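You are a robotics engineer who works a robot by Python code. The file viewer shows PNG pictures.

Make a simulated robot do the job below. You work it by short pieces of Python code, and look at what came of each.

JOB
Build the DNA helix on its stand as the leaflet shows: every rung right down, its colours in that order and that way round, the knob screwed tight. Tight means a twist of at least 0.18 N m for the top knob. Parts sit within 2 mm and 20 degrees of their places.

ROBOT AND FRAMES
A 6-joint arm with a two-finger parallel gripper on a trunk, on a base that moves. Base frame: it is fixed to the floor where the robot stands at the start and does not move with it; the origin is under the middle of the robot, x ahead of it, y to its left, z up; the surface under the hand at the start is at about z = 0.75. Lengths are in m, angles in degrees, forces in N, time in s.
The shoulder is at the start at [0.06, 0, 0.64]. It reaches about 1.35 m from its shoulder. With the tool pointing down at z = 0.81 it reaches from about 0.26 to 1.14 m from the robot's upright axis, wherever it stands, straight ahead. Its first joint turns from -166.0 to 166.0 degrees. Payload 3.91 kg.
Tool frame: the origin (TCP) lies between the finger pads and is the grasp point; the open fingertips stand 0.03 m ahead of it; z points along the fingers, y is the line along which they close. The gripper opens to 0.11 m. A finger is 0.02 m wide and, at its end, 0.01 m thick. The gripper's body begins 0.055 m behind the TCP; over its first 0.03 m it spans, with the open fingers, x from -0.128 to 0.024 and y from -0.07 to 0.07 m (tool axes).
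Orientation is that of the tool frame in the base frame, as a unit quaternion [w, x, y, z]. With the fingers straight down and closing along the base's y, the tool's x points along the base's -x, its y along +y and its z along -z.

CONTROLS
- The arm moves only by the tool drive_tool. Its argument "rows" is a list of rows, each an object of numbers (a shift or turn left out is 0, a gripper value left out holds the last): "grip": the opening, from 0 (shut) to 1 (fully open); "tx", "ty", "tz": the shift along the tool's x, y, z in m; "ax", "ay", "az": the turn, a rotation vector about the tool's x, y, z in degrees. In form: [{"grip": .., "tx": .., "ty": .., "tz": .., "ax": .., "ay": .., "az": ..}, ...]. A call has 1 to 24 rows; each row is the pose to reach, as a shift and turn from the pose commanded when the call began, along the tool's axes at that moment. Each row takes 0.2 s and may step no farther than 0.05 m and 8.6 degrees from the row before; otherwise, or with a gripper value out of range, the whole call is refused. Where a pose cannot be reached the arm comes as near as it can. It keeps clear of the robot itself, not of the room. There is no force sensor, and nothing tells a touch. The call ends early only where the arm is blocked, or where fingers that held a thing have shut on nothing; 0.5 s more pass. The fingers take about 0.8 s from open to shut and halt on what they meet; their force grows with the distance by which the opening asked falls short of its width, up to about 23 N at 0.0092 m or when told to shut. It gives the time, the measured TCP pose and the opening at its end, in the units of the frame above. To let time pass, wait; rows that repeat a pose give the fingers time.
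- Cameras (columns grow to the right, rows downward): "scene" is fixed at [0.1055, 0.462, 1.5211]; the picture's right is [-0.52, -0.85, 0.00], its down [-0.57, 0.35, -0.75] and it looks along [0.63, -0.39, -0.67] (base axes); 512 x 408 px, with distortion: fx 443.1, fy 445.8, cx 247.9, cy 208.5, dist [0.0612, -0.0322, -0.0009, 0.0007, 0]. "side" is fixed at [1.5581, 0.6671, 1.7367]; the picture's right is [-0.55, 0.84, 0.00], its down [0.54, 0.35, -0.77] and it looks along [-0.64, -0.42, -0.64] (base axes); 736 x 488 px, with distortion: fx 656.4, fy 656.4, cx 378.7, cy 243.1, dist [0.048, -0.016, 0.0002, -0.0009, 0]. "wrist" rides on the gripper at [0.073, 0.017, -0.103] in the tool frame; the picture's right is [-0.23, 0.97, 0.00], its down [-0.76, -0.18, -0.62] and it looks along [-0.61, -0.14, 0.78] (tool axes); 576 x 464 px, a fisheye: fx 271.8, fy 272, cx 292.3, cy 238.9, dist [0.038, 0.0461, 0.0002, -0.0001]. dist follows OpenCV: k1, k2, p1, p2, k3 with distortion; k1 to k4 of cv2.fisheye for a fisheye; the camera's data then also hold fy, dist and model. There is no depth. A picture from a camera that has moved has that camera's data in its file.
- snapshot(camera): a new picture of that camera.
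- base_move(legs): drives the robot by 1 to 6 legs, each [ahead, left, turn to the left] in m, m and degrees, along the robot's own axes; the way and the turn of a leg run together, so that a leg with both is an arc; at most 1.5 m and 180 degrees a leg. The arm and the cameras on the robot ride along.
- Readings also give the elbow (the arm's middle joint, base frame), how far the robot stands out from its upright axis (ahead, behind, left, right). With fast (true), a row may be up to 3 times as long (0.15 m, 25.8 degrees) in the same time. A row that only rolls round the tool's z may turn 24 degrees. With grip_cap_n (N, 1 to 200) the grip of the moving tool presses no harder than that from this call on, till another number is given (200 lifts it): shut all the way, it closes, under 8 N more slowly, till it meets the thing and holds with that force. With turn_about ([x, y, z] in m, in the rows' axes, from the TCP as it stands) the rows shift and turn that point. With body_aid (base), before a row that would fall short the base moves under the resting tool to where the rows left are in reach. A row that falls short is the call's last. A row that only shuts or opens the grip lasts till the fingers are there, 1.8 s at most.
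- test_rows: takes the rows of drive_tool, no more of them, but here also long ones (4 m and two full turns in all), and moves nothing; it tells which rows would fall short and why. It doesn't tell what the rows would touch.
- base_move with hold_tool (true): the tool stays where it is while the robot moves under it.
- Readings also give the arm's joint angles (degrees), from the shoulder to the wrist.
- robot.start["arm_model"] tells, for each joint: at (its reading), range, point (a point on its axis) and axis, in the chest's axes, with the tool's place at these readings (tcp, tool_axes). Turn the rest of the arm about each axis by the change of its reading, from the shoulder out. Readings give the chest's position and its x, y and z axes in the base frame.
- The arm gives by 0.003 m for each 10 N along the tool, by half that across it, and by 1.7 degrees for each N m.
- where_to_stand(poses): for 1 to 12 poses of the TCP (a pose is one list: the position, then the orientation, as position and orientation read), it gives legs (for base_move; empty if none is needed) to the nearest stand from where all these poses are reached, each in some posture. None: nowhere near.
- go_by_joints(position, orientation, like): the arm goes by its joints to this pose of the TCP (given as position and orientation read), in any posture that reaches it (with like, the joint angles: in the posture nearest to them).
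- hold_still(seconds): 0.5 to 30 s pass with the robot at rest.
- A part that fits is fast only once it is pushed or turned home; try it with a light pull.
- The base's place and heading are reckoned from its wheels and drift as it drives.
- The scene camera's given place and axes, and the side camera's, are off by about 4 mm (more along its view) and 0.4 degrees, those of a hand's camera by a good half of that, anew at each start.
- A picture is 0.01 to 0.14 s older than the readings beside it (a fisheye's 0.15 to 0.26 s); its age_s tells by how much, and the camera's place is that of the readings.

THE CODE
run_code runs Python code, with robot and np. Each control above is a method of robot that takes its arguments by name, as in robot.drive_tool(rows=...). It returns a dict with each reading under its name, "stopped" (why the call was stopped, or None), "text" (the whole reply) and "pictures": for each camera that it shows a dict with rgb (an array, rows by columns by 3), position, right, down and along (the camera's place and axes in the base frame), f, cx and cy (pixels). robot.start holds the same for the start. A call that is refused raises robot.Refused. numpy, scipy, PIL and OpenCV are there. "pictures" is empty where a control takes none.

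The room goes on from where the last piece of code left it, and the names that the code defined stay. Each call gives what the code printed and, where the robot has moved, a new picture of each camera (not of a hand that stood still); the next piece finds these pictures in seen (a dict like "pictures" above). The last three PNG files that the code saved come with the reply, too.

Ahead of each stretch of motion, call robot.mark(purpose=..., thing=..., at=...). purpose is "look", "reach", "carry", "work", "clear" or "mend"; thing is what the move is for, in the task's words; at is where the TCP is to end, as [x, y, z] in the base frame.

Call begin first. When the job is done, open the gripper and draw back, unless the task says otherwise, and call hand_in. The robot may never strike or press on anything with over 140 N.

Request:
begin()

```text
The code runs in /workdir/runs/start0.
time: 0.0
position: [0.5917, -0.0229, 0.9993]
orientation: [-0.002, 0.0, 1.0, 0.001]
gripper_width: 0.11
joint angles: [2.5, -6.2, 0.0, 103.8, 0.0, 82.3, -2.5]
elbow: [0.0437, 0.0008, 1.2347]
robot x, y, heading: [0.0011, 0.0009, 0.1]
stands out: [0.723, 0.305, 0.305, 0.305]
chest position: [0.0611, 0.0002, 0.6384]
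chest axes: [[1.0, 0.0, -0.0025], [0.0, 1.0, 0.0001], [0.0025, -0.0001, 1.0]]
at 0 s; pictures: scene, wrist, side
```

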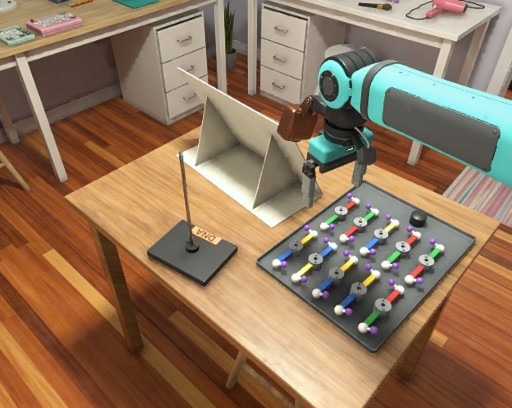

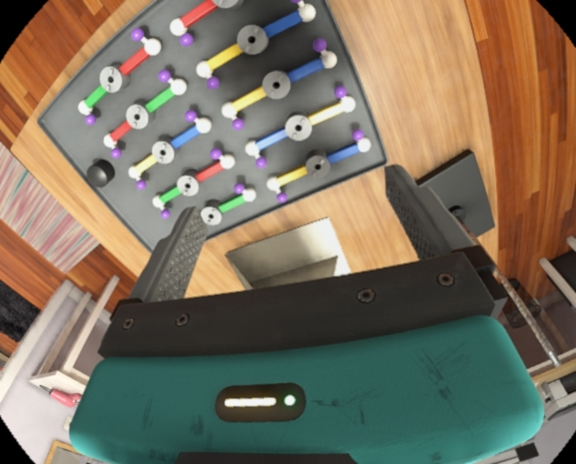

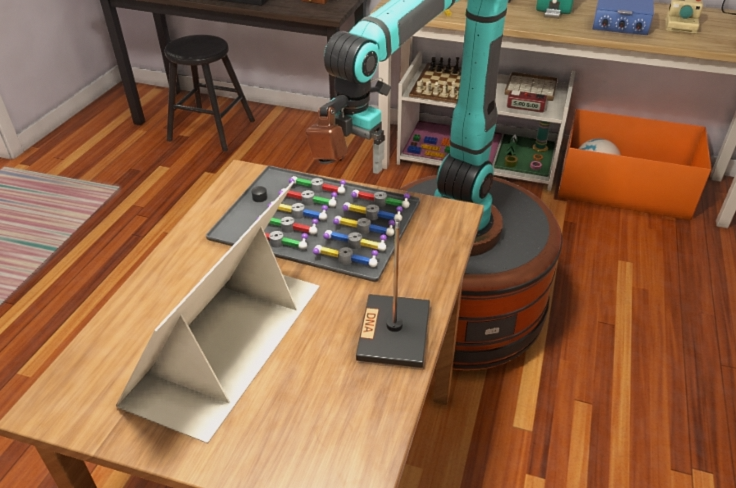

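```python
import cv2, json, os
from PIL import Image
s=robot.start
for k,v in s.items():
    if k!='pictures': print(k, v)
for k,v in s['pictures'].items():
    print(k,{a:b for a,b in v.items() if a!='rgb'})
def save(name,rgb,box=None,sc=3):
    im=rgb if box is None else rgb[box[1]:box[3],box[0]:box[2]]
    im=cv2.resize(im,None,fx=sc,fy=sc,interpolation=cv2.INTER_CUBIC)
    Image.fromarray(im).save(name)
P0=s['pictures']
save('a.png',P0['scene']['rgb'],(130,130,490,370),4)
save('b.png',P0['side']['rgb'],(190,150,450,380),5)
save('c.png',P0['wrist']['rgb'],(30,0,420,260),3.5)
print(os.getcwd())
```

```text
stopped None
text time: 0.0
position: [0.5917, -0.0229, 0.9993]
orientation: [-0.002, 0.0, 1.0, 0.001]
gripper_width: 0.11
joint angles: [2.5, -6.2, 0.0, 103.8, 0.0, 82.3, -2.5]
elbow: [0.0437, 0.0008, 1.2347]
robot x, y, heading: [0.0011, 0.0009, 0.1]
stands out: [0.723, 0.305, 0.305, 0.305]
chest position: [0.0611, 0.0002, 0.6384]
chest axes: [[1.0, 0.0, -0.0025], [0.0, 1.0, 0.0001], [0.0025, -0.0001, 1.0]]
time 0.0
position [0.5917, -0.0229, 0.9993]
orientation [-0.002, 0.0, 1.0, 0.001]
gripper_width 0.11
joint angles [2.5, -6.2, 0.0, 103.8, 0.0, 82.3, -2.5]
elbow [0.0437, 0.0008, 1.2347]
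robot x, y, heading [0.0011, 0.0009, 0.1]
stands out [0.723, 0.305, 0.305, 0.305]
chest position [0.0611, 0.0002, 0.6384]
chest axes [[1.0, 0.0, -0.0025], [0.0, 1.0, 0.0001], [0.0025, -0.0001, 1.0]]
arm_model {'at': [2.48, -6.16, 0.0, 103.81, 0.0, 82.25, -2.48], 'range': [[-164.0, 164.0], [-84.0, 118.0], [0.0, 0.0], [2.0, 147.0], [-164.0, 164.0], [-115.0, 115.0], [-172.0, 172.0]], 'point': [[-0.0012, 0.0, -0.1493], [-0.0016, 0.0, 0.0007], [-0.0211, 0.0009, 0.1774], [-0.0207, 0.0008, 0.595], [0.1588, -0.0069, 0.6179], [0.5274, -0.0229, 0.5693], [0.5276, -0.0229, 0.4993]], 'axis': [[0.0025, -0.0001, -1.0], [0.0433, 0.9991, 0.0], [0.0, 0.0, 0.0], [0.0433, 0.9991, 0.0], [0.9905, -0.0429, -0.1307], [0.0433, 0.9991, 0.0], [0.0041, -0.0001, -1.0]], 'slides': [False, False, False, False, False, False, False], 'tcp': [0.5282, -0.0229, 0.3643], 'tool_axes': [[-1.0, 0.0, -0.0041], [0.0, 1.0, -0.0001], [0.0041, -0.0001, -1.0]]}
scene {'position': array([0.1055, 0.462 , 1.5211]), 'right': array([-0.5246, -0.8513,  0.    ]), 'down': array([-0.5677,  0.3498, -0.7452]), 'along': array([ 0.6344, -0.3909, -0.6668]), 'f': 443.1, 'cx': 247.9, 'cy': 208.5, 'fy': 445.8, 'dist': array([ 0.0612, -0.0322, -0.0009,  0.0007,  0.    ]), 'model': 'radial', 'age_s': 0.09}
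wrist {'position': array([ 0.5199, -0.0048,  1.1032]), 'right': array([ 0.2279,  0.9736, -0.0017]), 'down': array([ 0.7626, -0.1774,  0.6221]), 'along': array([ 0.6055, -0.1431, -0.7829]), 'f': 271.8, 'cx': 292.3, 'cy': 238.9, 'fy': 272.0, 'dist': array([ 0.038 ,  0.0461,  0.0002, -0.0001]), 'model': 'fisheye', 'age_s': 0.23}
side {'position': array([1.5581, 0.6671, 1.7367]), 'right': array([-0.5465,  0.8374,  0.    ]), 'down': array([ 0.5365,  0.3501, -0.7679]), 'along': array([-0.643 , -0.4196, -0.6406]), 'f': 656.4, 'cx': 378.7, 'cy': 243.1, 'fy': 656.4, 'dist': array([ 0.048 , -0.016 ,  0.0002, -0.0009,  0.    ]), 'model': 'radial', 'age_s': 0.058}
/workdir/runs/start0
at 0 s; pictures: a.png, b.png, c.png
```

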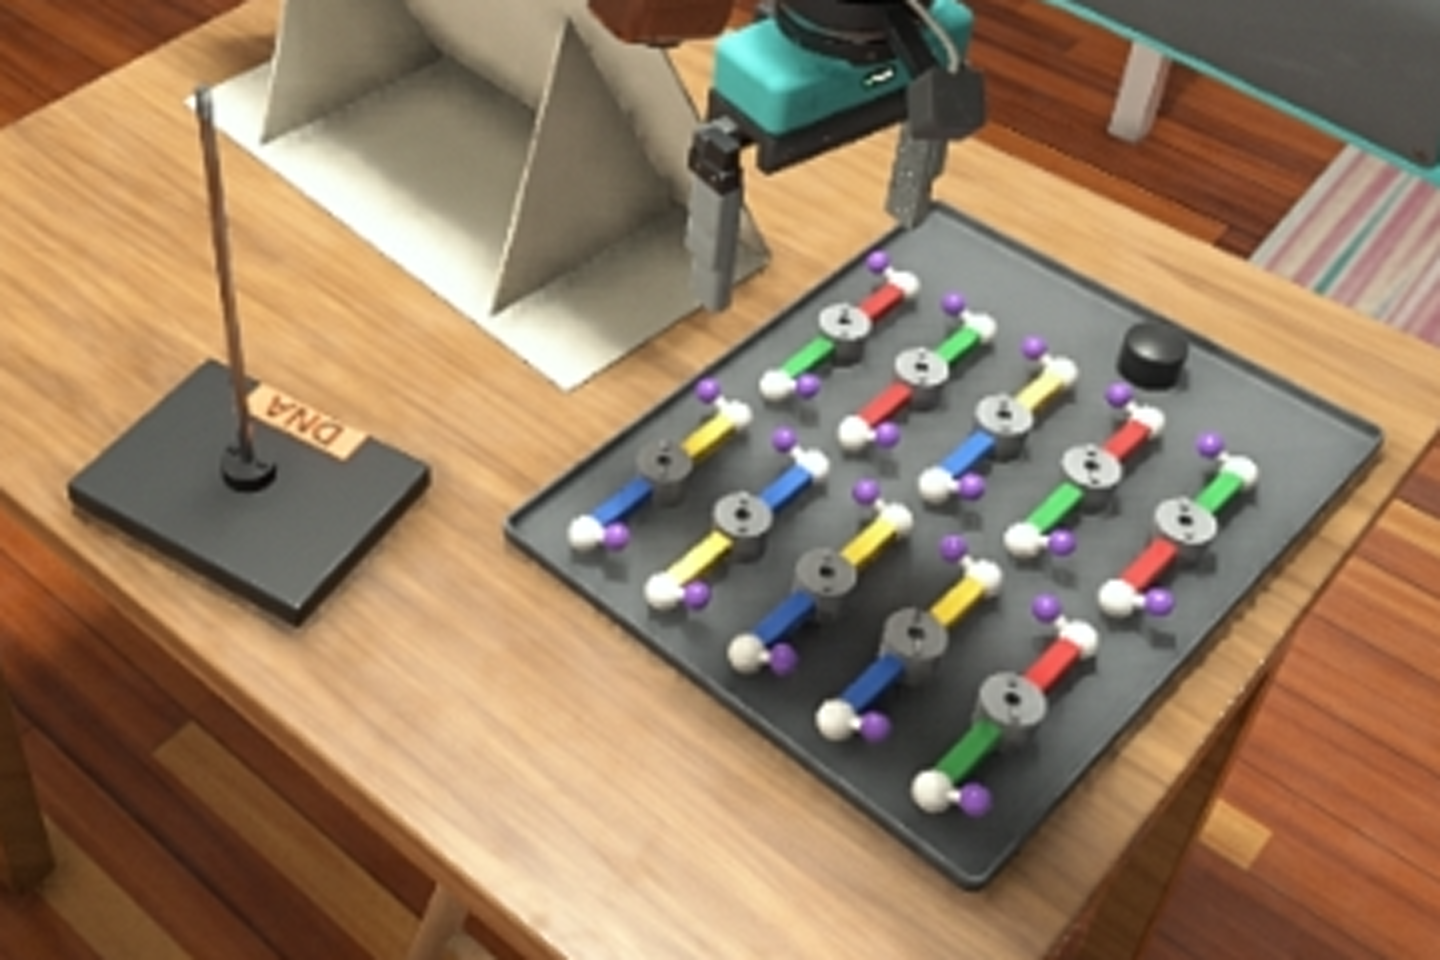

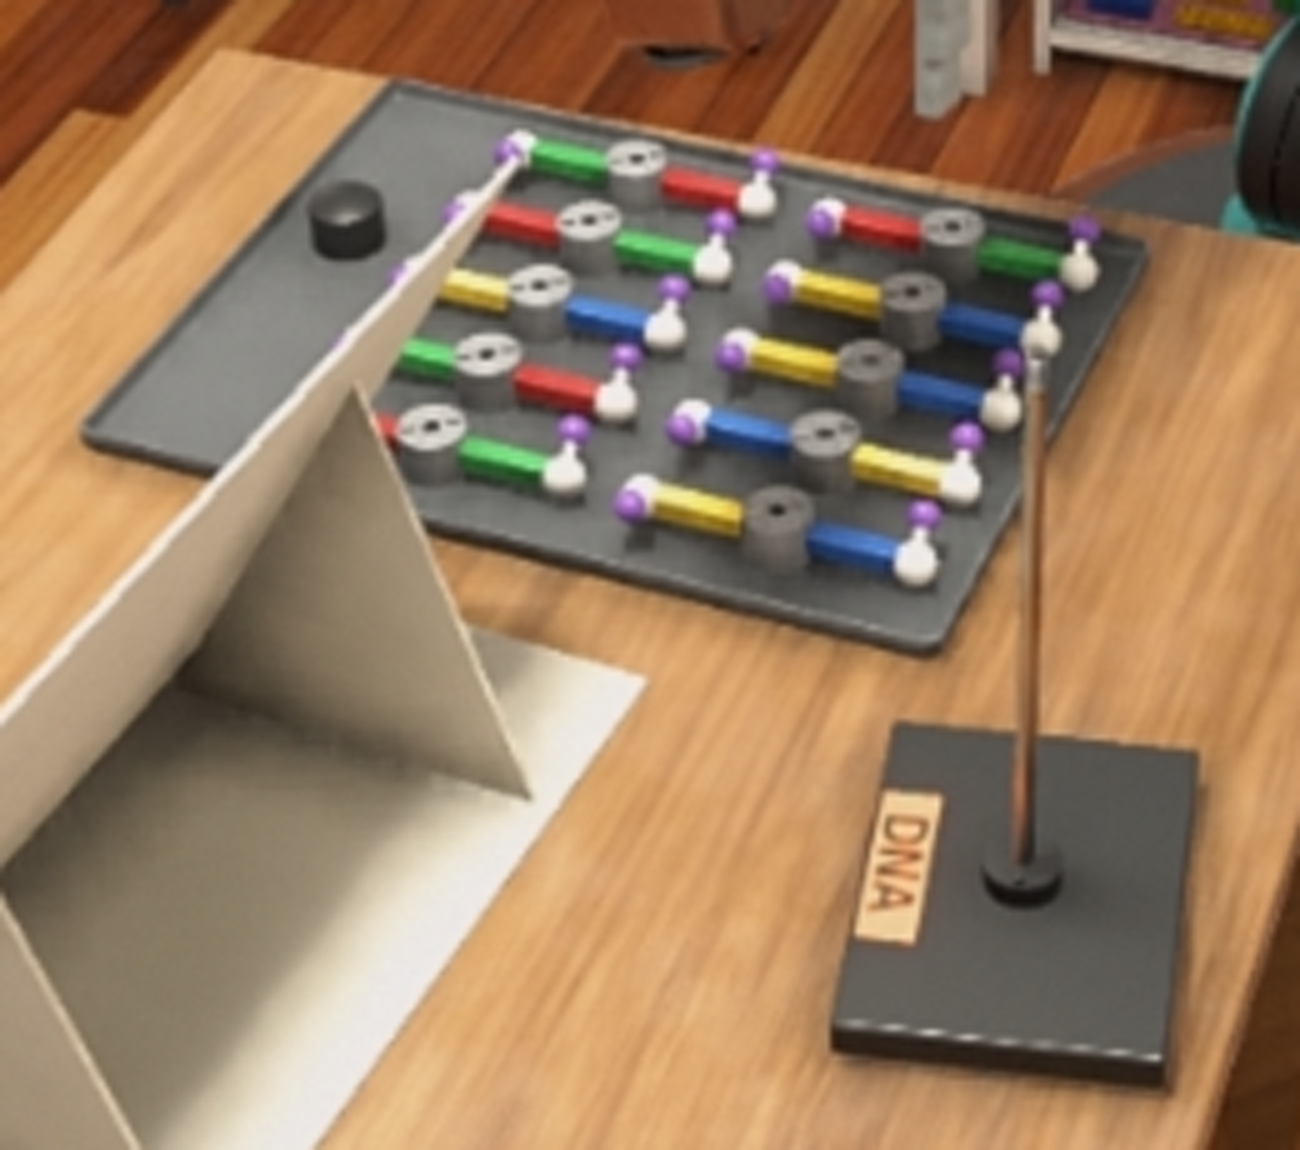

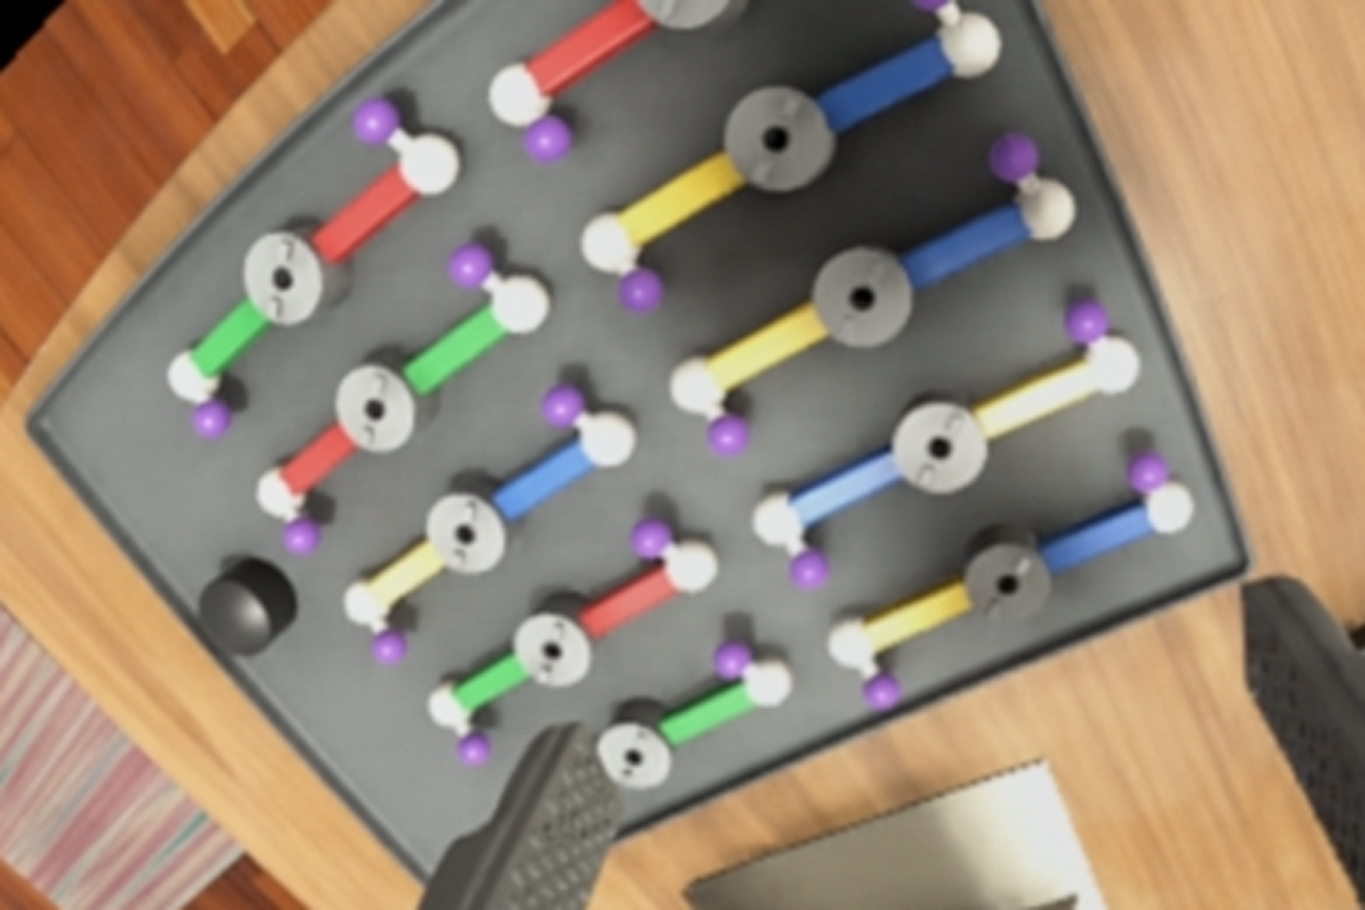

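```python
from scipy.spatial.transform import Rotation as Rot
from scipy.optimize import least_squares
def camR(c):
    R=np.array([c['right'],c['down'],c['along']],float).T
    u,_,vt=np.linalg.svd(R); return u@vt
def Kof(c): return np.array([[c['f'],0,c['cx']],[0,c['fy'],c['cy']],[0,0,1.]])
def proj_c(c,Pc):
    Pc=np.atleast_2d(Pc); d=c['dist']
    if c['model']=='fisheye':
        r=np.hypot(Pc[:,0],Pc[:,1]); th=np.arctan2(r,Pc[:,2])
        td=th*(1+d[0]*th**2+d[1]*th**4+d[2]*th**6+d[3]*th**8)
        s=td/np.maximum(r,1e-12)
        return np.c_[c['f']*Pc[:,0]*s+c['cx'],c['fy']*Pc[:,1]*s+c['cy']]
    x=Pc[:,0]/Pc[:,2];y=Pc[:,1]/Pc[:,2];r2=x*x+y*y
    k=1+d[0]*r2+d[1]*r2**2+d[4]*r2**3
    xd=x*k+2*d[2]*x*y+d[3]*(r2+2*x*x); yd=y*k+d[2]*(r2+2*y*y)+2*d[3]*x*y
    return np.c_[c['f']*xd+c['cx'],c['fy']*yd+c['cy']]
def proj(c,P):
    return proj_c(c,(np.atleast_2d(P)-c['position'])@camR(c))
def ray_c(c,uv):
    uv=np.atleast_2d(np.array(uv,float)); d=c['dist']
    if c['model']=='fisheye':
        x=(uv[:,0]-c['cx'])/c['f'];y=(uv[:,1]-c['cy'])/c['fy'];td=np.hypot(x,y);th=td.copy()
        for _ in range(20):
            f=th*(1+d[0]*th**2+d[1]*th**4+d[2]*th**6+d[3]*th**8)-td
            th-=f/(1+3*d[0]*th**2+5*d[1]*th**4+7*d[2]*th**6+9*d[3]*th**8)
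        s=np.sin(th)/np.maximum(td,1e-12)
        return np.c_[x*s,y*s,np.cos(th)]
    p=cv2.undistortPoints(uv.reshape(-1,1,2),Kof(c),np.array(d,float)).reshape(-1,2)
    v=np.c_[p,np.ones(len(p))]; return v/np.linalg.norm(v,axis=1)[:,None]
def ray(c,uv): return ray_c(c,uv)@camR(c).T
def onz(c,uv,z):
    r=ray(c,uv); t=(z-c['position'][2])/r[:,2]; return (c['position']+r*t[:,None]).squeeze()
def tri(obs):
    A=np.zeros((3,3));b=np.zeros(3)
    for c,uv in obs:
        r=ray(c,uv)[0];M=np.eye(3)-np.outer(r,r);A+=M;b+=M@c['position']
    P=np.linalg.solve(A,b)
    return P,[np.round(proj(c,P)[0]-uv,1) for c,uv in obs]
np.set_printoptions(precision=4,suppress=True,linewidth=160)
sc,sd,wr=P0['scene'],P0['side'],P0['wrist']
A_=lambda x,y:((x+.5)/4-.5+130,(y+.5)/4-.5+130)
B_=lambda x,y:((x+.5)/5-.5+190,(y+.5)/5-.5+150)
C_=lambda x,y:((x+.5)/3.5-.5+30,(y+.5)/3.5-.5)
hub_obs={'L0':(A_(1012,698),B_(952,226),None),'L1':(A_(915,633),B_(912,291),C_(776,138)),'L2':(A_(827,571),B_(870,360),C_(862,297)),
'L3':(A_(743,514),B_(825,433),C_(939,447)),'L4':(A_(663,460),B_(778,510),C_(1008,583)),
'R0':(A_(1185,520),B_(636,158),C_(283,279)),'R1':(A_(1092,465),B_(589,219),C_(375,409)),'R2':(A_(1004,414),B_(539,285),C_(465,534)),
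'R3':(A_(922,366),B_(487,354),C_(552,651)),'R4':(A_(844,320),B_(432,426),C_(634,757))}
for k,(a,b,c) in hub_obs.items():
    o=[(sc,a),(sd,b)]+([(wr,c)] if c else [])
    print(k,*tri(o), tri(o[:2])[0])
print('rod top',tri([(sc,A_(204,92)),(sd,B_(1037,350))]))
print('rod base',tri([(sc,A_(247,462)),(sd,B_(1022,862))]))
print('stand corners')
for a,b in [((70,485),(1165,1062)),((212,362),(835,1020)),((430,467),(897,722)),((298,607),(1197,753))]:
    print(tri([(sc,A_(*a)),(sd,B_(*b))]))
print('leaf base corner',tri([(sc,A_(568,389)),(sd,B_(645,680))]))
print('leaf base corner far',tri([(sc,A_(186,103)),(sd,(208,441))]))
print('leaf top far',tri([(sc,(178,68)),(sd,(156,329))]))
print('leaf front near',onz(sc,A_(768,262),0.75),'far',onz(sd,(117,407),0.75))
print('leaf top near',onz(sd,B_(520,160),0.96))
```

```text
L0 [ 0.4294 -0.0629  0.7705] [array([ 1.1, -1.1]), array([0.9, 0.9])] [ 0.4294 -0.0629  0.7705]
L1 [ 0.4899 -0.0475  0.7715] [array([-0.8, -2.3]), array([0.7, 1.7]), array([-3. , -4.2])] [ 0.486  -0.0494  0.7705]
L2 [ 0.5464 -0.0341  0.7726] [array([-1.1, -2.3]), array([0.7, 1.3]), array([-2.9, -4.1])] [ 0.5423 -0.0366  0.7705]
L3 [ 0.6029 -0.0209  0.7731] [array([-1. , -2.4]), array([0.7, 1.1]), array([-2.5, -3.9])] [ 0.599  -0.0234  0.7702]
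L4 [ 0.6594 -0.0071  0.7738] [array([-0.8, -2.3]), array([0.9, 0.9]), array([-2. , -3.3])] [ 0.6561 -0.0095  0.7706]
R0 [ 0.472  -0.2315  0.7694] [array([-0.6, -2.1]), array([0.3, 2. ]), array([-3.1, -3.8])] [ 0.468  -0.2326  0.7695]
R1 [ 0.5289 -0.2172  0.771 ] [array([-1. , -2.2]), array([0.4, 1.9]), array([-3.2, -3.7])] [ 0.5245 -0.2193  0.77  ]
R2 [ 0.5858 -0.2034  0.7717] [array([-1.1, -2.3]), array([0.6, 1.6]), array([-3. , -3.6])] [ 0.5815 -0.2061  0.7696]
R3 [ 0.6423 -0.1895  0.7725] [array([-1.2, -2.3]), array([0.7, 1.4]), array([-2.9, -3.5])] [ 0.638  -0.1929  0.7695]
R4 [ 0.6986 -0.1754  0.7737] [array([-1.2, -2.2]), array([0.9, 1.1]), array([-2.7, -3. ])] [ 0.6949 -0.1792  0.7701]
rod top (array([0.7785, 0.1983, 1.0302]), [array([ 0.7, -0.7]), array([0.8, 0.7])])
rod base (array([0.7802, 0.1984, 0.772 ]), [array([ 0.8, -0.7]), array([1. , 0.7])])
stand corners
(array([0.828 , 0.2913, 0.7597]), [array([ 0.2, -0.2]), array([0.3, 0.2])])
(array([0.8798, 0.1753, 0.7594]), [array([ 0.6, -0.5]), array([0.8, 0.6])])
(array([0.7309, 0.1047, 0.7599]), [array([ 0.6, -0.6]), array([0.8, 0.6])])
(array([0.678, 0.22 , 0.761]), [array([ 0.4, -0.3]), array([0.4, 0.3])])
leaf base corner (array([ 0.7561, -0.011 ,  0.744 ]), [array([ 0.7, -0.7]), array([0.8, 0.8])])
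leaf base corner far (array([1.1677, 0.0622, 0.7413]), [array([ 0.5, -0.4]), array([0.8, 0.7])])
leaf top far (array([1.1741, 0.0215, 1.0045]), [array([ 0.6, -0.8]), array([1.2, 1.3])])
leaf front near [ 0.7806 -0.1873  0.75  ] far [ 1.2076 -0.1212  0.75  ]
leaf top near [ 0.708  -0.0987  0.96  ]
at 0 s; pictures: none, as the robot has not moved
```

```python
from scipy.spatial.transform import Slerp
def q2R(q): return Rot.from_quat([q[1],q[2],q[3],q[0]]).as_matrix()
def R2q(R): q=Rot.from_matrix(R).as_quat(); return [q[3],q[0],q[1],q[2]]
def Rz(a): return Rot.from_euler('z',a,degrees=True).as_matrix()
def Ry(a): return Rot.from_euler('y',a,degrees=True).as_matrix()
def Rx(a): return Rot.from_euler('x',a,degrees=True).as_matrix()
RD=np.diag([-1.,1,-1])
def toolR(yaw,tilt=0): return Rz(yaw)@RD@Ry(tilt)   # tilt>0: fingers swing toward tool +x
AM=s['arm_model']; CH=np.array(s['chest position']); CA=np.array(s['chest axes']).T
def fk(q,pts=False):
    R=np.eye(3);t=np.zeros(3);P=[]
    for i in range(7):
        p=np.array(AM['point'][i]);a=np.array(AM['axis'][i])
        P.append(CH+CA@(R@p+t))
        if np.linalg.norm(a)<.5: continue
        Ri=Rot.from_rotvec(a/np.linalg.norm(a)*np.radians(q[i]-AM['at'][i])).as_matrix()
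        t=R@(p-Ri@p)+t;R=R@Ri
    p=CH+CA@(R@np.array(AM['tcp'])+t);Rt=CA@R@np.array(AM['tool_axes']).T
    return (p,Rt,np.array(P)) if pts else (p,Rt)
def ik(p,R,q0):
    idx=[0,1,3,4,5,6]
    def f(x):
        q=np.zeros(7);q[idx]=x;pp,RR=fk(q)
        return np.r_[(pp-p)*10,Rot.from_matrix(RR@R.T).as_rotvec()]
    r=least_squares(f,np.array(q0,float)[idx]);q=np.zeros(7);q[idx]=r.x
    return q,np.linalg.norm(r.fun)
print(fk(s['joint angles'],True))
CT=np.array([0.073,0.017,-0.103]); R0=q2R(s['orientation']); 
CT=R0.T@(wr['position']-np.array(s['position'])); CR=R0.T@camR(wr); print(CT,CR)
def wcam(p,R):
    c=dict(wr);M=R@CR;c.update(position=p+R@CT,right=M[:,0],down=M[:,1],along=M[:,2]);return c
u=np.array([.985,.175,0]);
tf=np.array([1.174,0.0215,1.003]);tn=tf-0.42*u
bf=np.array([1.203,-0.127,0.745]);bn=bf-0.42*u
LC=np.array([tn,tf,bf,bn]);print(LC,proj(sd,LC),proj(sc,LC))
for p,yaw,tilt in [((0.95,-0.27,1.06),100,-32),((0.97,-0.27,1.05),105,-35),((0.98,-0.26,1.04),108,-33),((0.99,-0.25,1.04),110,-30)]:
    p=np.array(p);R=toolR(yaw,tilt);c=wcam(p,R)
    print(p,yaw,tilt,c['position'],proj(c,LC).round().tolist(),ik(p,R,[10,30,0,60,-20,80,-100]))
```

```text
(array([ 0.5898, -0.0229,  1.0018]), array([[-1.    , -0.    ,  0.0016],
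       [ 0.    ,  1.    , -0.    ],
       [-0.0016, -0.    , -1.    ]]), array([[ 0.0595,  0.0002,  0.4891],
       [ 0.0595,  0.0002,  0.6391],
       [ 0.0403,  0.0011,  0.8158],
       [ 0.0415,  0.001 ,  1.2334],
       [ 0.221 , -0.0068,  1.256 ],
       [ 0.5895, -0.0229,  1.2068],
       [ 0.5895, -0.0229,  1.1368]]))
[ 0.0722  0.0183 -0.1036] [[-0.2279 -0.7601 -0.6086]
 [ 0.9737 -0.1762 -0.1447]
 [ 0.0027 -0.6255  0.7802]]
[[ 0.7603 -0.052   1.003 ]
 [ 1.174   0.0215  1.003 ]
 [ 1.203  -0.127   0.745 ]
 [ 0.7893 -0.2005  0.745 ]] [[293.6557 183.5555]
 [157.4199 330.9202]
 [117.612  405.4598]
 [243.7025 263.0508]] [[291.3745 131.5873]
 [178.6766  67.7475]
 [225.0591 130.9079]
 [323.224  193.1342]]
[ 0.95 -0.27  1.06] 100 -32 [ 0.9521 -0.3875  1.1096] [[424.0, 233.0], [158.0, 278.0], [117.0, 103.0], [381.0, 25.0]] (array([  22.6739,   54.2441,    0.    ,    9.2836,   35.3678,  127.6452, -102.8903]), np.float64(0.03551903803537827))
[ 0.97 -0.27  1.05] 105 -35 [ 0.983  -0.3893  1.0934] [[419.0, 234.0], [149.0, 275.0], [108.0, 88.0], [389.0, 27.0]] (array([  22.7938,   55.2608,    0.    ,    9.2831,   38.211 ,  125.1774, -105.7766]), np.float64(0.14127325019947323))
[ 0.98 -0.26  1.04] 108 -33 [ 0.9987 -0.3769  1.0875] [[421.0, 247.0], [141.0, 284.0], [106.0, 87.0], [396.0, 39.0]] (array([  21.6092,   55.5786,    0.    ,    9.284 ,   35.073 ,  124.4977, -109.5268]), np.float64(0.1567606217842404))
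[ 0.99 -0.25  1.04] 110 -30 [ 1.0119 -0.3637  1.0936] [[426.0, 256.0], [137.0, 289.0], [111.0, 85.0], [402.0, 49.0]] (array([  20.3895,   55.2595,    0.    ,    9.2831,   31.2994,  122.6656, -112.5949]), np.float64(0.18407109875369715))
at 0 s; pictures: none, as the robot has not moved
```

```python
tn=tf-0.42*u
mask=np.zeros((464,576),np.uint8)
cv2.fillPoly(mask,[np.array([(0,55),(50,0),(535,0),(575,45),(575,250),(490,250),(402,165),(385,168),(388,200),(418,260),(185,298),(207,235),(195,206),(175,215),(130,300),(0,320)])],1)
mask[0]=0;mask[:,0]=0;mask[:,-1]=0
from scipy import ndimage as ndi
SD=ndi.distance_transform_edt(np.pad(mask,400))-ndi.distance_transform_edt(1-np.pad(mask,400))
def sdist(uv): return ndi.map_coordinates(SD,[uv[:,1]+400,uv[:,0]+400],order=1,mode='nearest')
v=(tn-bn); nrm=np.cross(u,v);nrm/=np.linalg.norm(nrm)
G=np.array([bn+a*0.42*u+b*v for a in np.linspace(0,1,7) for b in np.linspace(0,1,5)])
from scipy.optimize import minimize
def cost(x,verb=False):
    q=np.zeros(7);q[[0,1,3,4,5,6]]=x;p,R=fk(q);c=wcam(p,R)
    uv=proj(c,G);d=sdist(uv)
    J=np.stack([proj(c,G+u*.001)-uv,proj(c,G+v/np.linalg.norm(v)*.001)-uv],-1)
    sv=np.linalg.svd(J,compute_uv=False)[:,1]
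    body=p+np.array([[0,.06,.03],[0,-.06,.03],[-.128,.07,-.055],[-.128,-.07,-.055]])@R.T
    cl=((body-bn)@nrm).min()
    if verb: print(q.round(1),p,Rot.from_matrix(R@RD.T).as_euler('ZYX',degrees=True),c['position'],'res',sv.min(),sv.mean(),'marg',d.min(),'cl',cl,proj(c,LC).round().tolist())
    return -sv.min()-sv.mean()+0.002*np.sum(np.minimum(d-6,0)**2)+1e3*min(cl-.07,0)**2+.01*min(x[2]-22,0)**2+.01*max(abs(x[4])-110,0)**2
for x0 in ([25,35,45,35,105,-90],[25,35,45,35,95,-40]):
    r=minimize(cost,x0,method='Nelder-Mead',options=dict(maxfev=1500));cost(r.x,True)
```

```text
[ 28.7  35.6   0.   41.1  35.3 110.2 -94.2] [ 0.878  -0.3204  1.0952] [ 75.6375 -34.4432   1.2717] [ 0.8332 -0.4311  1.1401] res 0.30442821843736334 0.5091692610119605 marg 2.402614492092954 cl 0.2460261777940414 [[436.0, 193.0], [226.0, 265.0], [168.0, 139.0], [347.0, 6.0]]
[ 30.1  34.7   0.   52.3  47.6 110.2 -44.7] [ 0.8709 -0.3062  1.0422] [ 15.1873 -22.879   45.1383] [ 0.7902 -0.3908  1.0934] res 0.25967761798854716 0.5339237611434897 marg 5.40386546017703 cl 0.2083906976711795 [[441.0, 47.0], [346.0, 265.0], [210.0, 231.0], [186.0, 6.0]]
at 0 s; pictures: none, as the robot has not moved
```

```python
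CMD={'p':np.array(s['position'],float),'R':RD.copy(),'g':1.0}
LOG=[]
def mkrows(poses):
    rows=[]
    for p,R,g in poses:
        t=CMD['R'].T@(p-CMD['p']);a=Rot.from_matrix(CMD['R'].T@R).as_rotvec(degrees=True)
        r=dict(tx=t[0],ty=t[1],tz=t[2],ax=a[0],ay=a[1],az=a[2])
        r={k:float(x) for k,x in r.items()}
        if g is not None:r['grip']=float(g)
        rows.append(r)
    return rows
def drive(poses,**kw):
    out=None
    for i in range(0,len(poses),24):
        ch=poses[i:i+24]
        out=robot.drive_tool(rows=mkrows(ch),**kw)
        if out['stopped']:
            print('STOPPED',out['text']);LOG.append((None,out));raise RuntimeError('stopped')
        CMD['p']=ch[-1][0].copy();CMD['R']=ch[-1][1].copy()
        for _,_,g in ch:
            if g is not None:CMD['g']=g
        LOG.append((dict(CMD),out))
    e=np.array(out['position'])-CMD['p'];er=Rot.from_matrix(q2R(out['orientation'])@CMD['R'].T).as_rotvec(degrees=True)
    print('t',out['time'],'pos',out['position'],'err mm',(e*1000).round(1),'deg',er.round(2),'w',out['gripper_width'],'q',out['joint angles'])
    return out
def bez(ctrl,t):
    P=[np.array(c,float) for c in ctrl]
    while len(P)>1:P=[a*(1-t)+b*t for a,b in zip(P[:-1],P[1:])]
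    return P[0]
def timepath(fn,vmax=0.045,wmax=8.0,acc=3,minn=2):
    # fn(t)->(p,R,g); rows with eased start and end
    ts=np.linspace(0,1,401);X=[fn(t) for t in ts]
    d=np.array([max(np.linalg.norm(b[0]-a[0])/vmax,Rot.from_matrix(a[1].T@b[1]).magnitude()*180/np.pi/wmax,1e-7) for a,b in zip(X[:-1],X[1:])])
    S=np.r_[0,np.cumsum(d)];n=minn
    while True:
        w=np.array([min(1,(i+1)/(acc+.0),(n-i)/(acc+.0)) for i in range(n)])
        if w.sum()>=S[-1]:break
        n+=1
    ss=np.cumsum(w)/w.sum()*S[-1]
    return [fn(float(np.interp(x,S,ts))) for x in ss]
def slerp(Ra,Rb,t): return Ra@Rot.from_rotvec(Rot.from_matrix(Ra.T@Rb).as_rotvec()*t).as_matrix()
pL=np.array([0.882,-0.31,1.083]);RL=toolR(78,-34)
print(ik(pL,RL,[28,35,0,41,35,110,-94]),proj(wcam(pL,RL),LC))
pa,Ra=CMD['p'].copy(),CMD['R'].copy()
path=timepath(lambda t:(bez([pa,(0.66,-0.22,1.08),pL],t),slerp(Ra,RL,t),None))
print(len(path));print(robot.test_rows(rows=mkrows(path))['text'])
robot.mark(purpose='look',thing='leaflet',at=pL.tolist())
o=drive(path);print(o['pictures'].keys())
W1=robot.snapshot(camera='wrist')['pictures']['wrist']
save('a.png',W1['rgb'][::-1,::-1],(110,170,450,464),4)
```

```text
(array([ 27.8711,  34.7877,   0.    ,  43.8209,  34.4988, 108.2718, -96.7657]), np.float64(1.4308397224984854e-10)) [[438.2377 203.2202]
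 [219.9915 269.9947]
 [163.4597 137.7377]
 [352.8589   6.7546]]
13
every row is in reach
t 4.0 pos [0.8832, -0.3094, 1.0844] err mm [1.2 0.6 1.4] deg [ 0.07  0.13 -0.1 ] w 0.11 q [27.8, 34.0, 0.0, 44.5, 34.5, 108.0, -96.6]
dict_keys([])
at 4 s; pictures: scene, wrist, side, a.png
```

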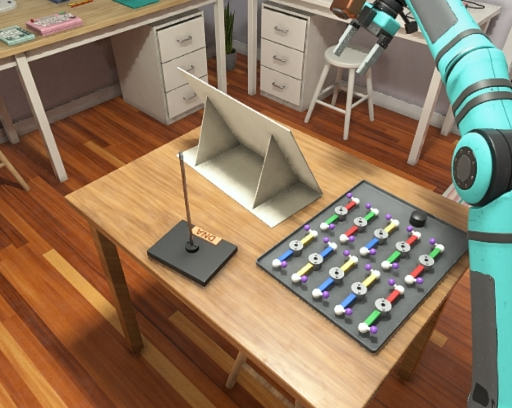

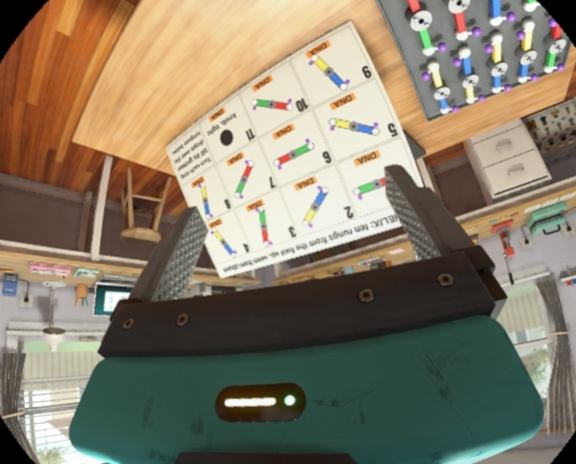

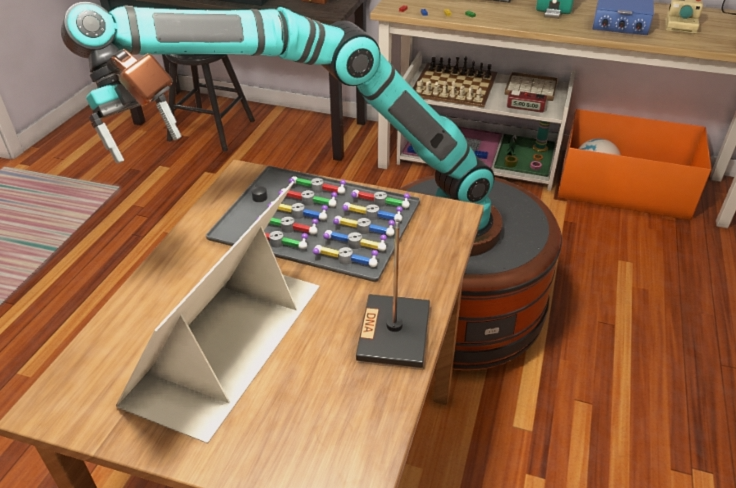

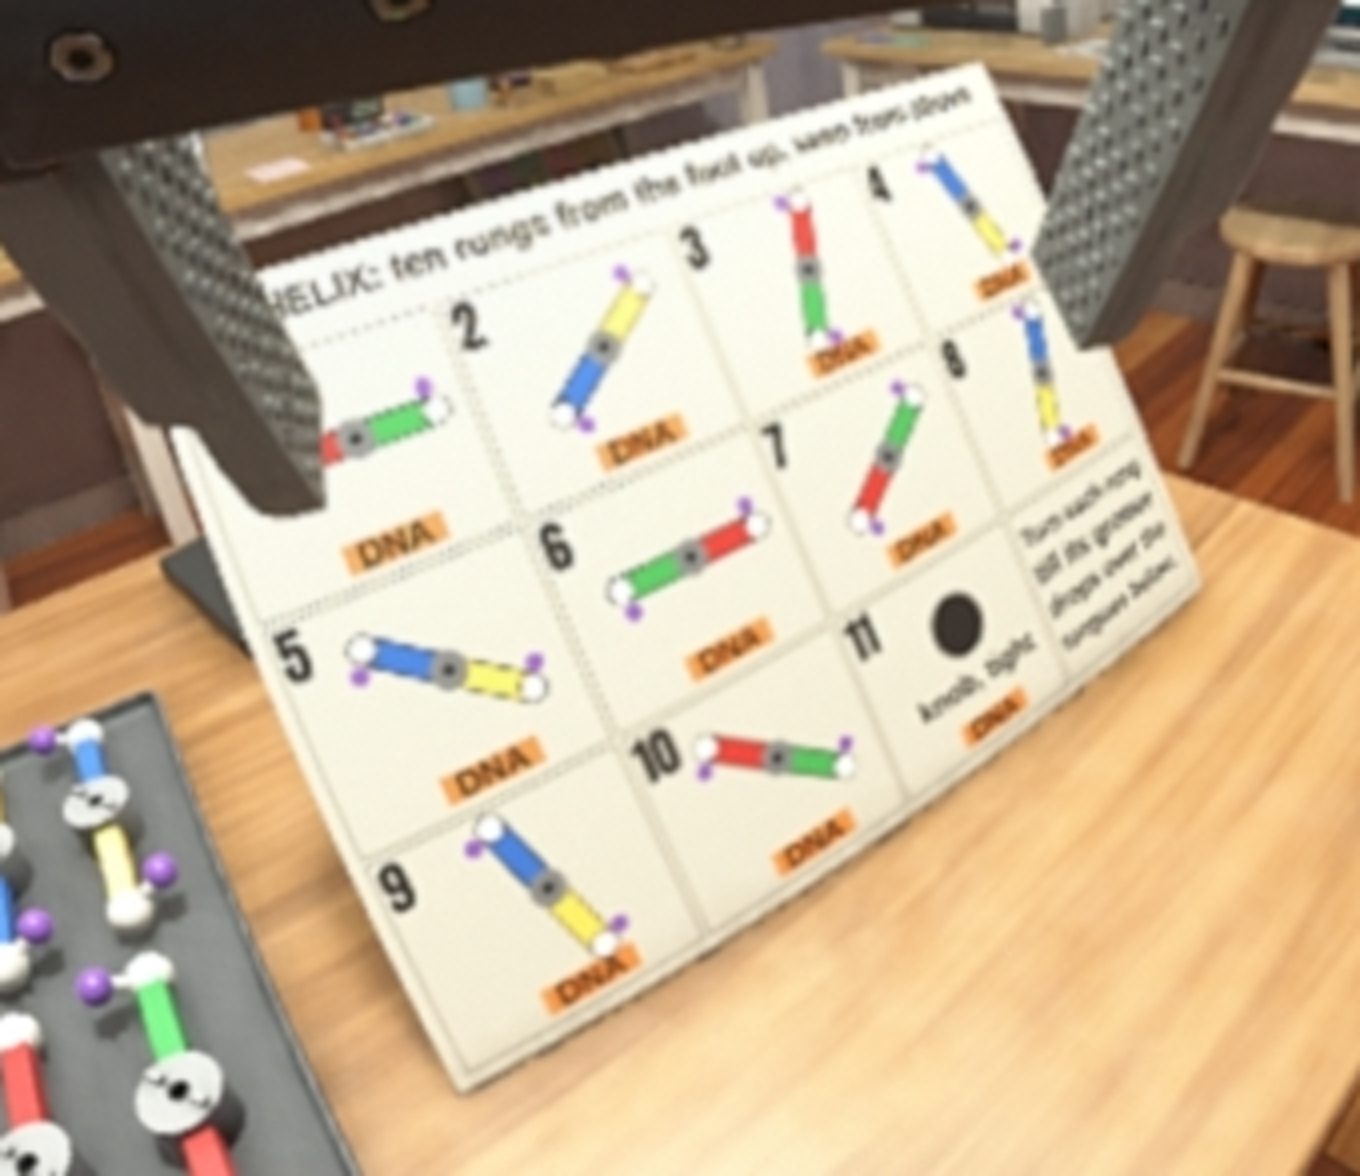

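```python
S1=dict(seen);O1=o
f_=lambda x,y:(575-((x+.5)/4-.5+110),463-((y+.5)/4-.5+170))
cor=[f_(462,1093),f_(1200,580),f_(983,64)]
# grid crossings for a homography on undistorted rays
pts={(0,0):(468,1068),(1,0):(703,930),(2,0):(905,797),(0,1):(364,860),(1,1):(615,745),(2,1):(835,622),(3,1):(1008,518),(0,2):(266,622),(1,2):(522,517),(2,2):(748,423),(3,2):(930,345),(1,3):(437,300),(2,3):(668,223)}
rc=ray_c(W1,[f_(*p) for p in pts.values()]);H,_=cv2.findHomography(np.array(list(pts.keys()),float),rc[:,:2]/rc[:,2:])
gx,gy=np.meshgrid(np.linspace(-.15,4.15,1400),np.linspace(3.45,-.15,1000))
pp=np.c_[gx.ravel(),gy.ravel(),np.ones(gx.size)]@H.T
uv=proj_c(W1,pp/pp[:,2:]).reshape(1000,1400,2).astype(np.float32)
Image.fromarray(cv2.remap(W1['rgb'],uv[...,0],uv[...,1],cv2.INTER_CUBIC)).save('a.png')
save('b.png',S1['side']['rgb'],(50,0,230,180),6)
im1=cv2.resize(P0['side']['rgb'][20:180,290:420],None,fx=6,fy=6,interpolation=cv2.INTER_CUBIC)
im2=cv2.resize(P0['scene']['rgb'][50:210,265:395],None,fx=6,fy=6,interpolation=cv2.INTER_CUBIC)
Image.fromarray(np.hstack([im1,im2])).save('c.png')
```

```text
at 4 s; pictures: a.png, b.png, c.png
```

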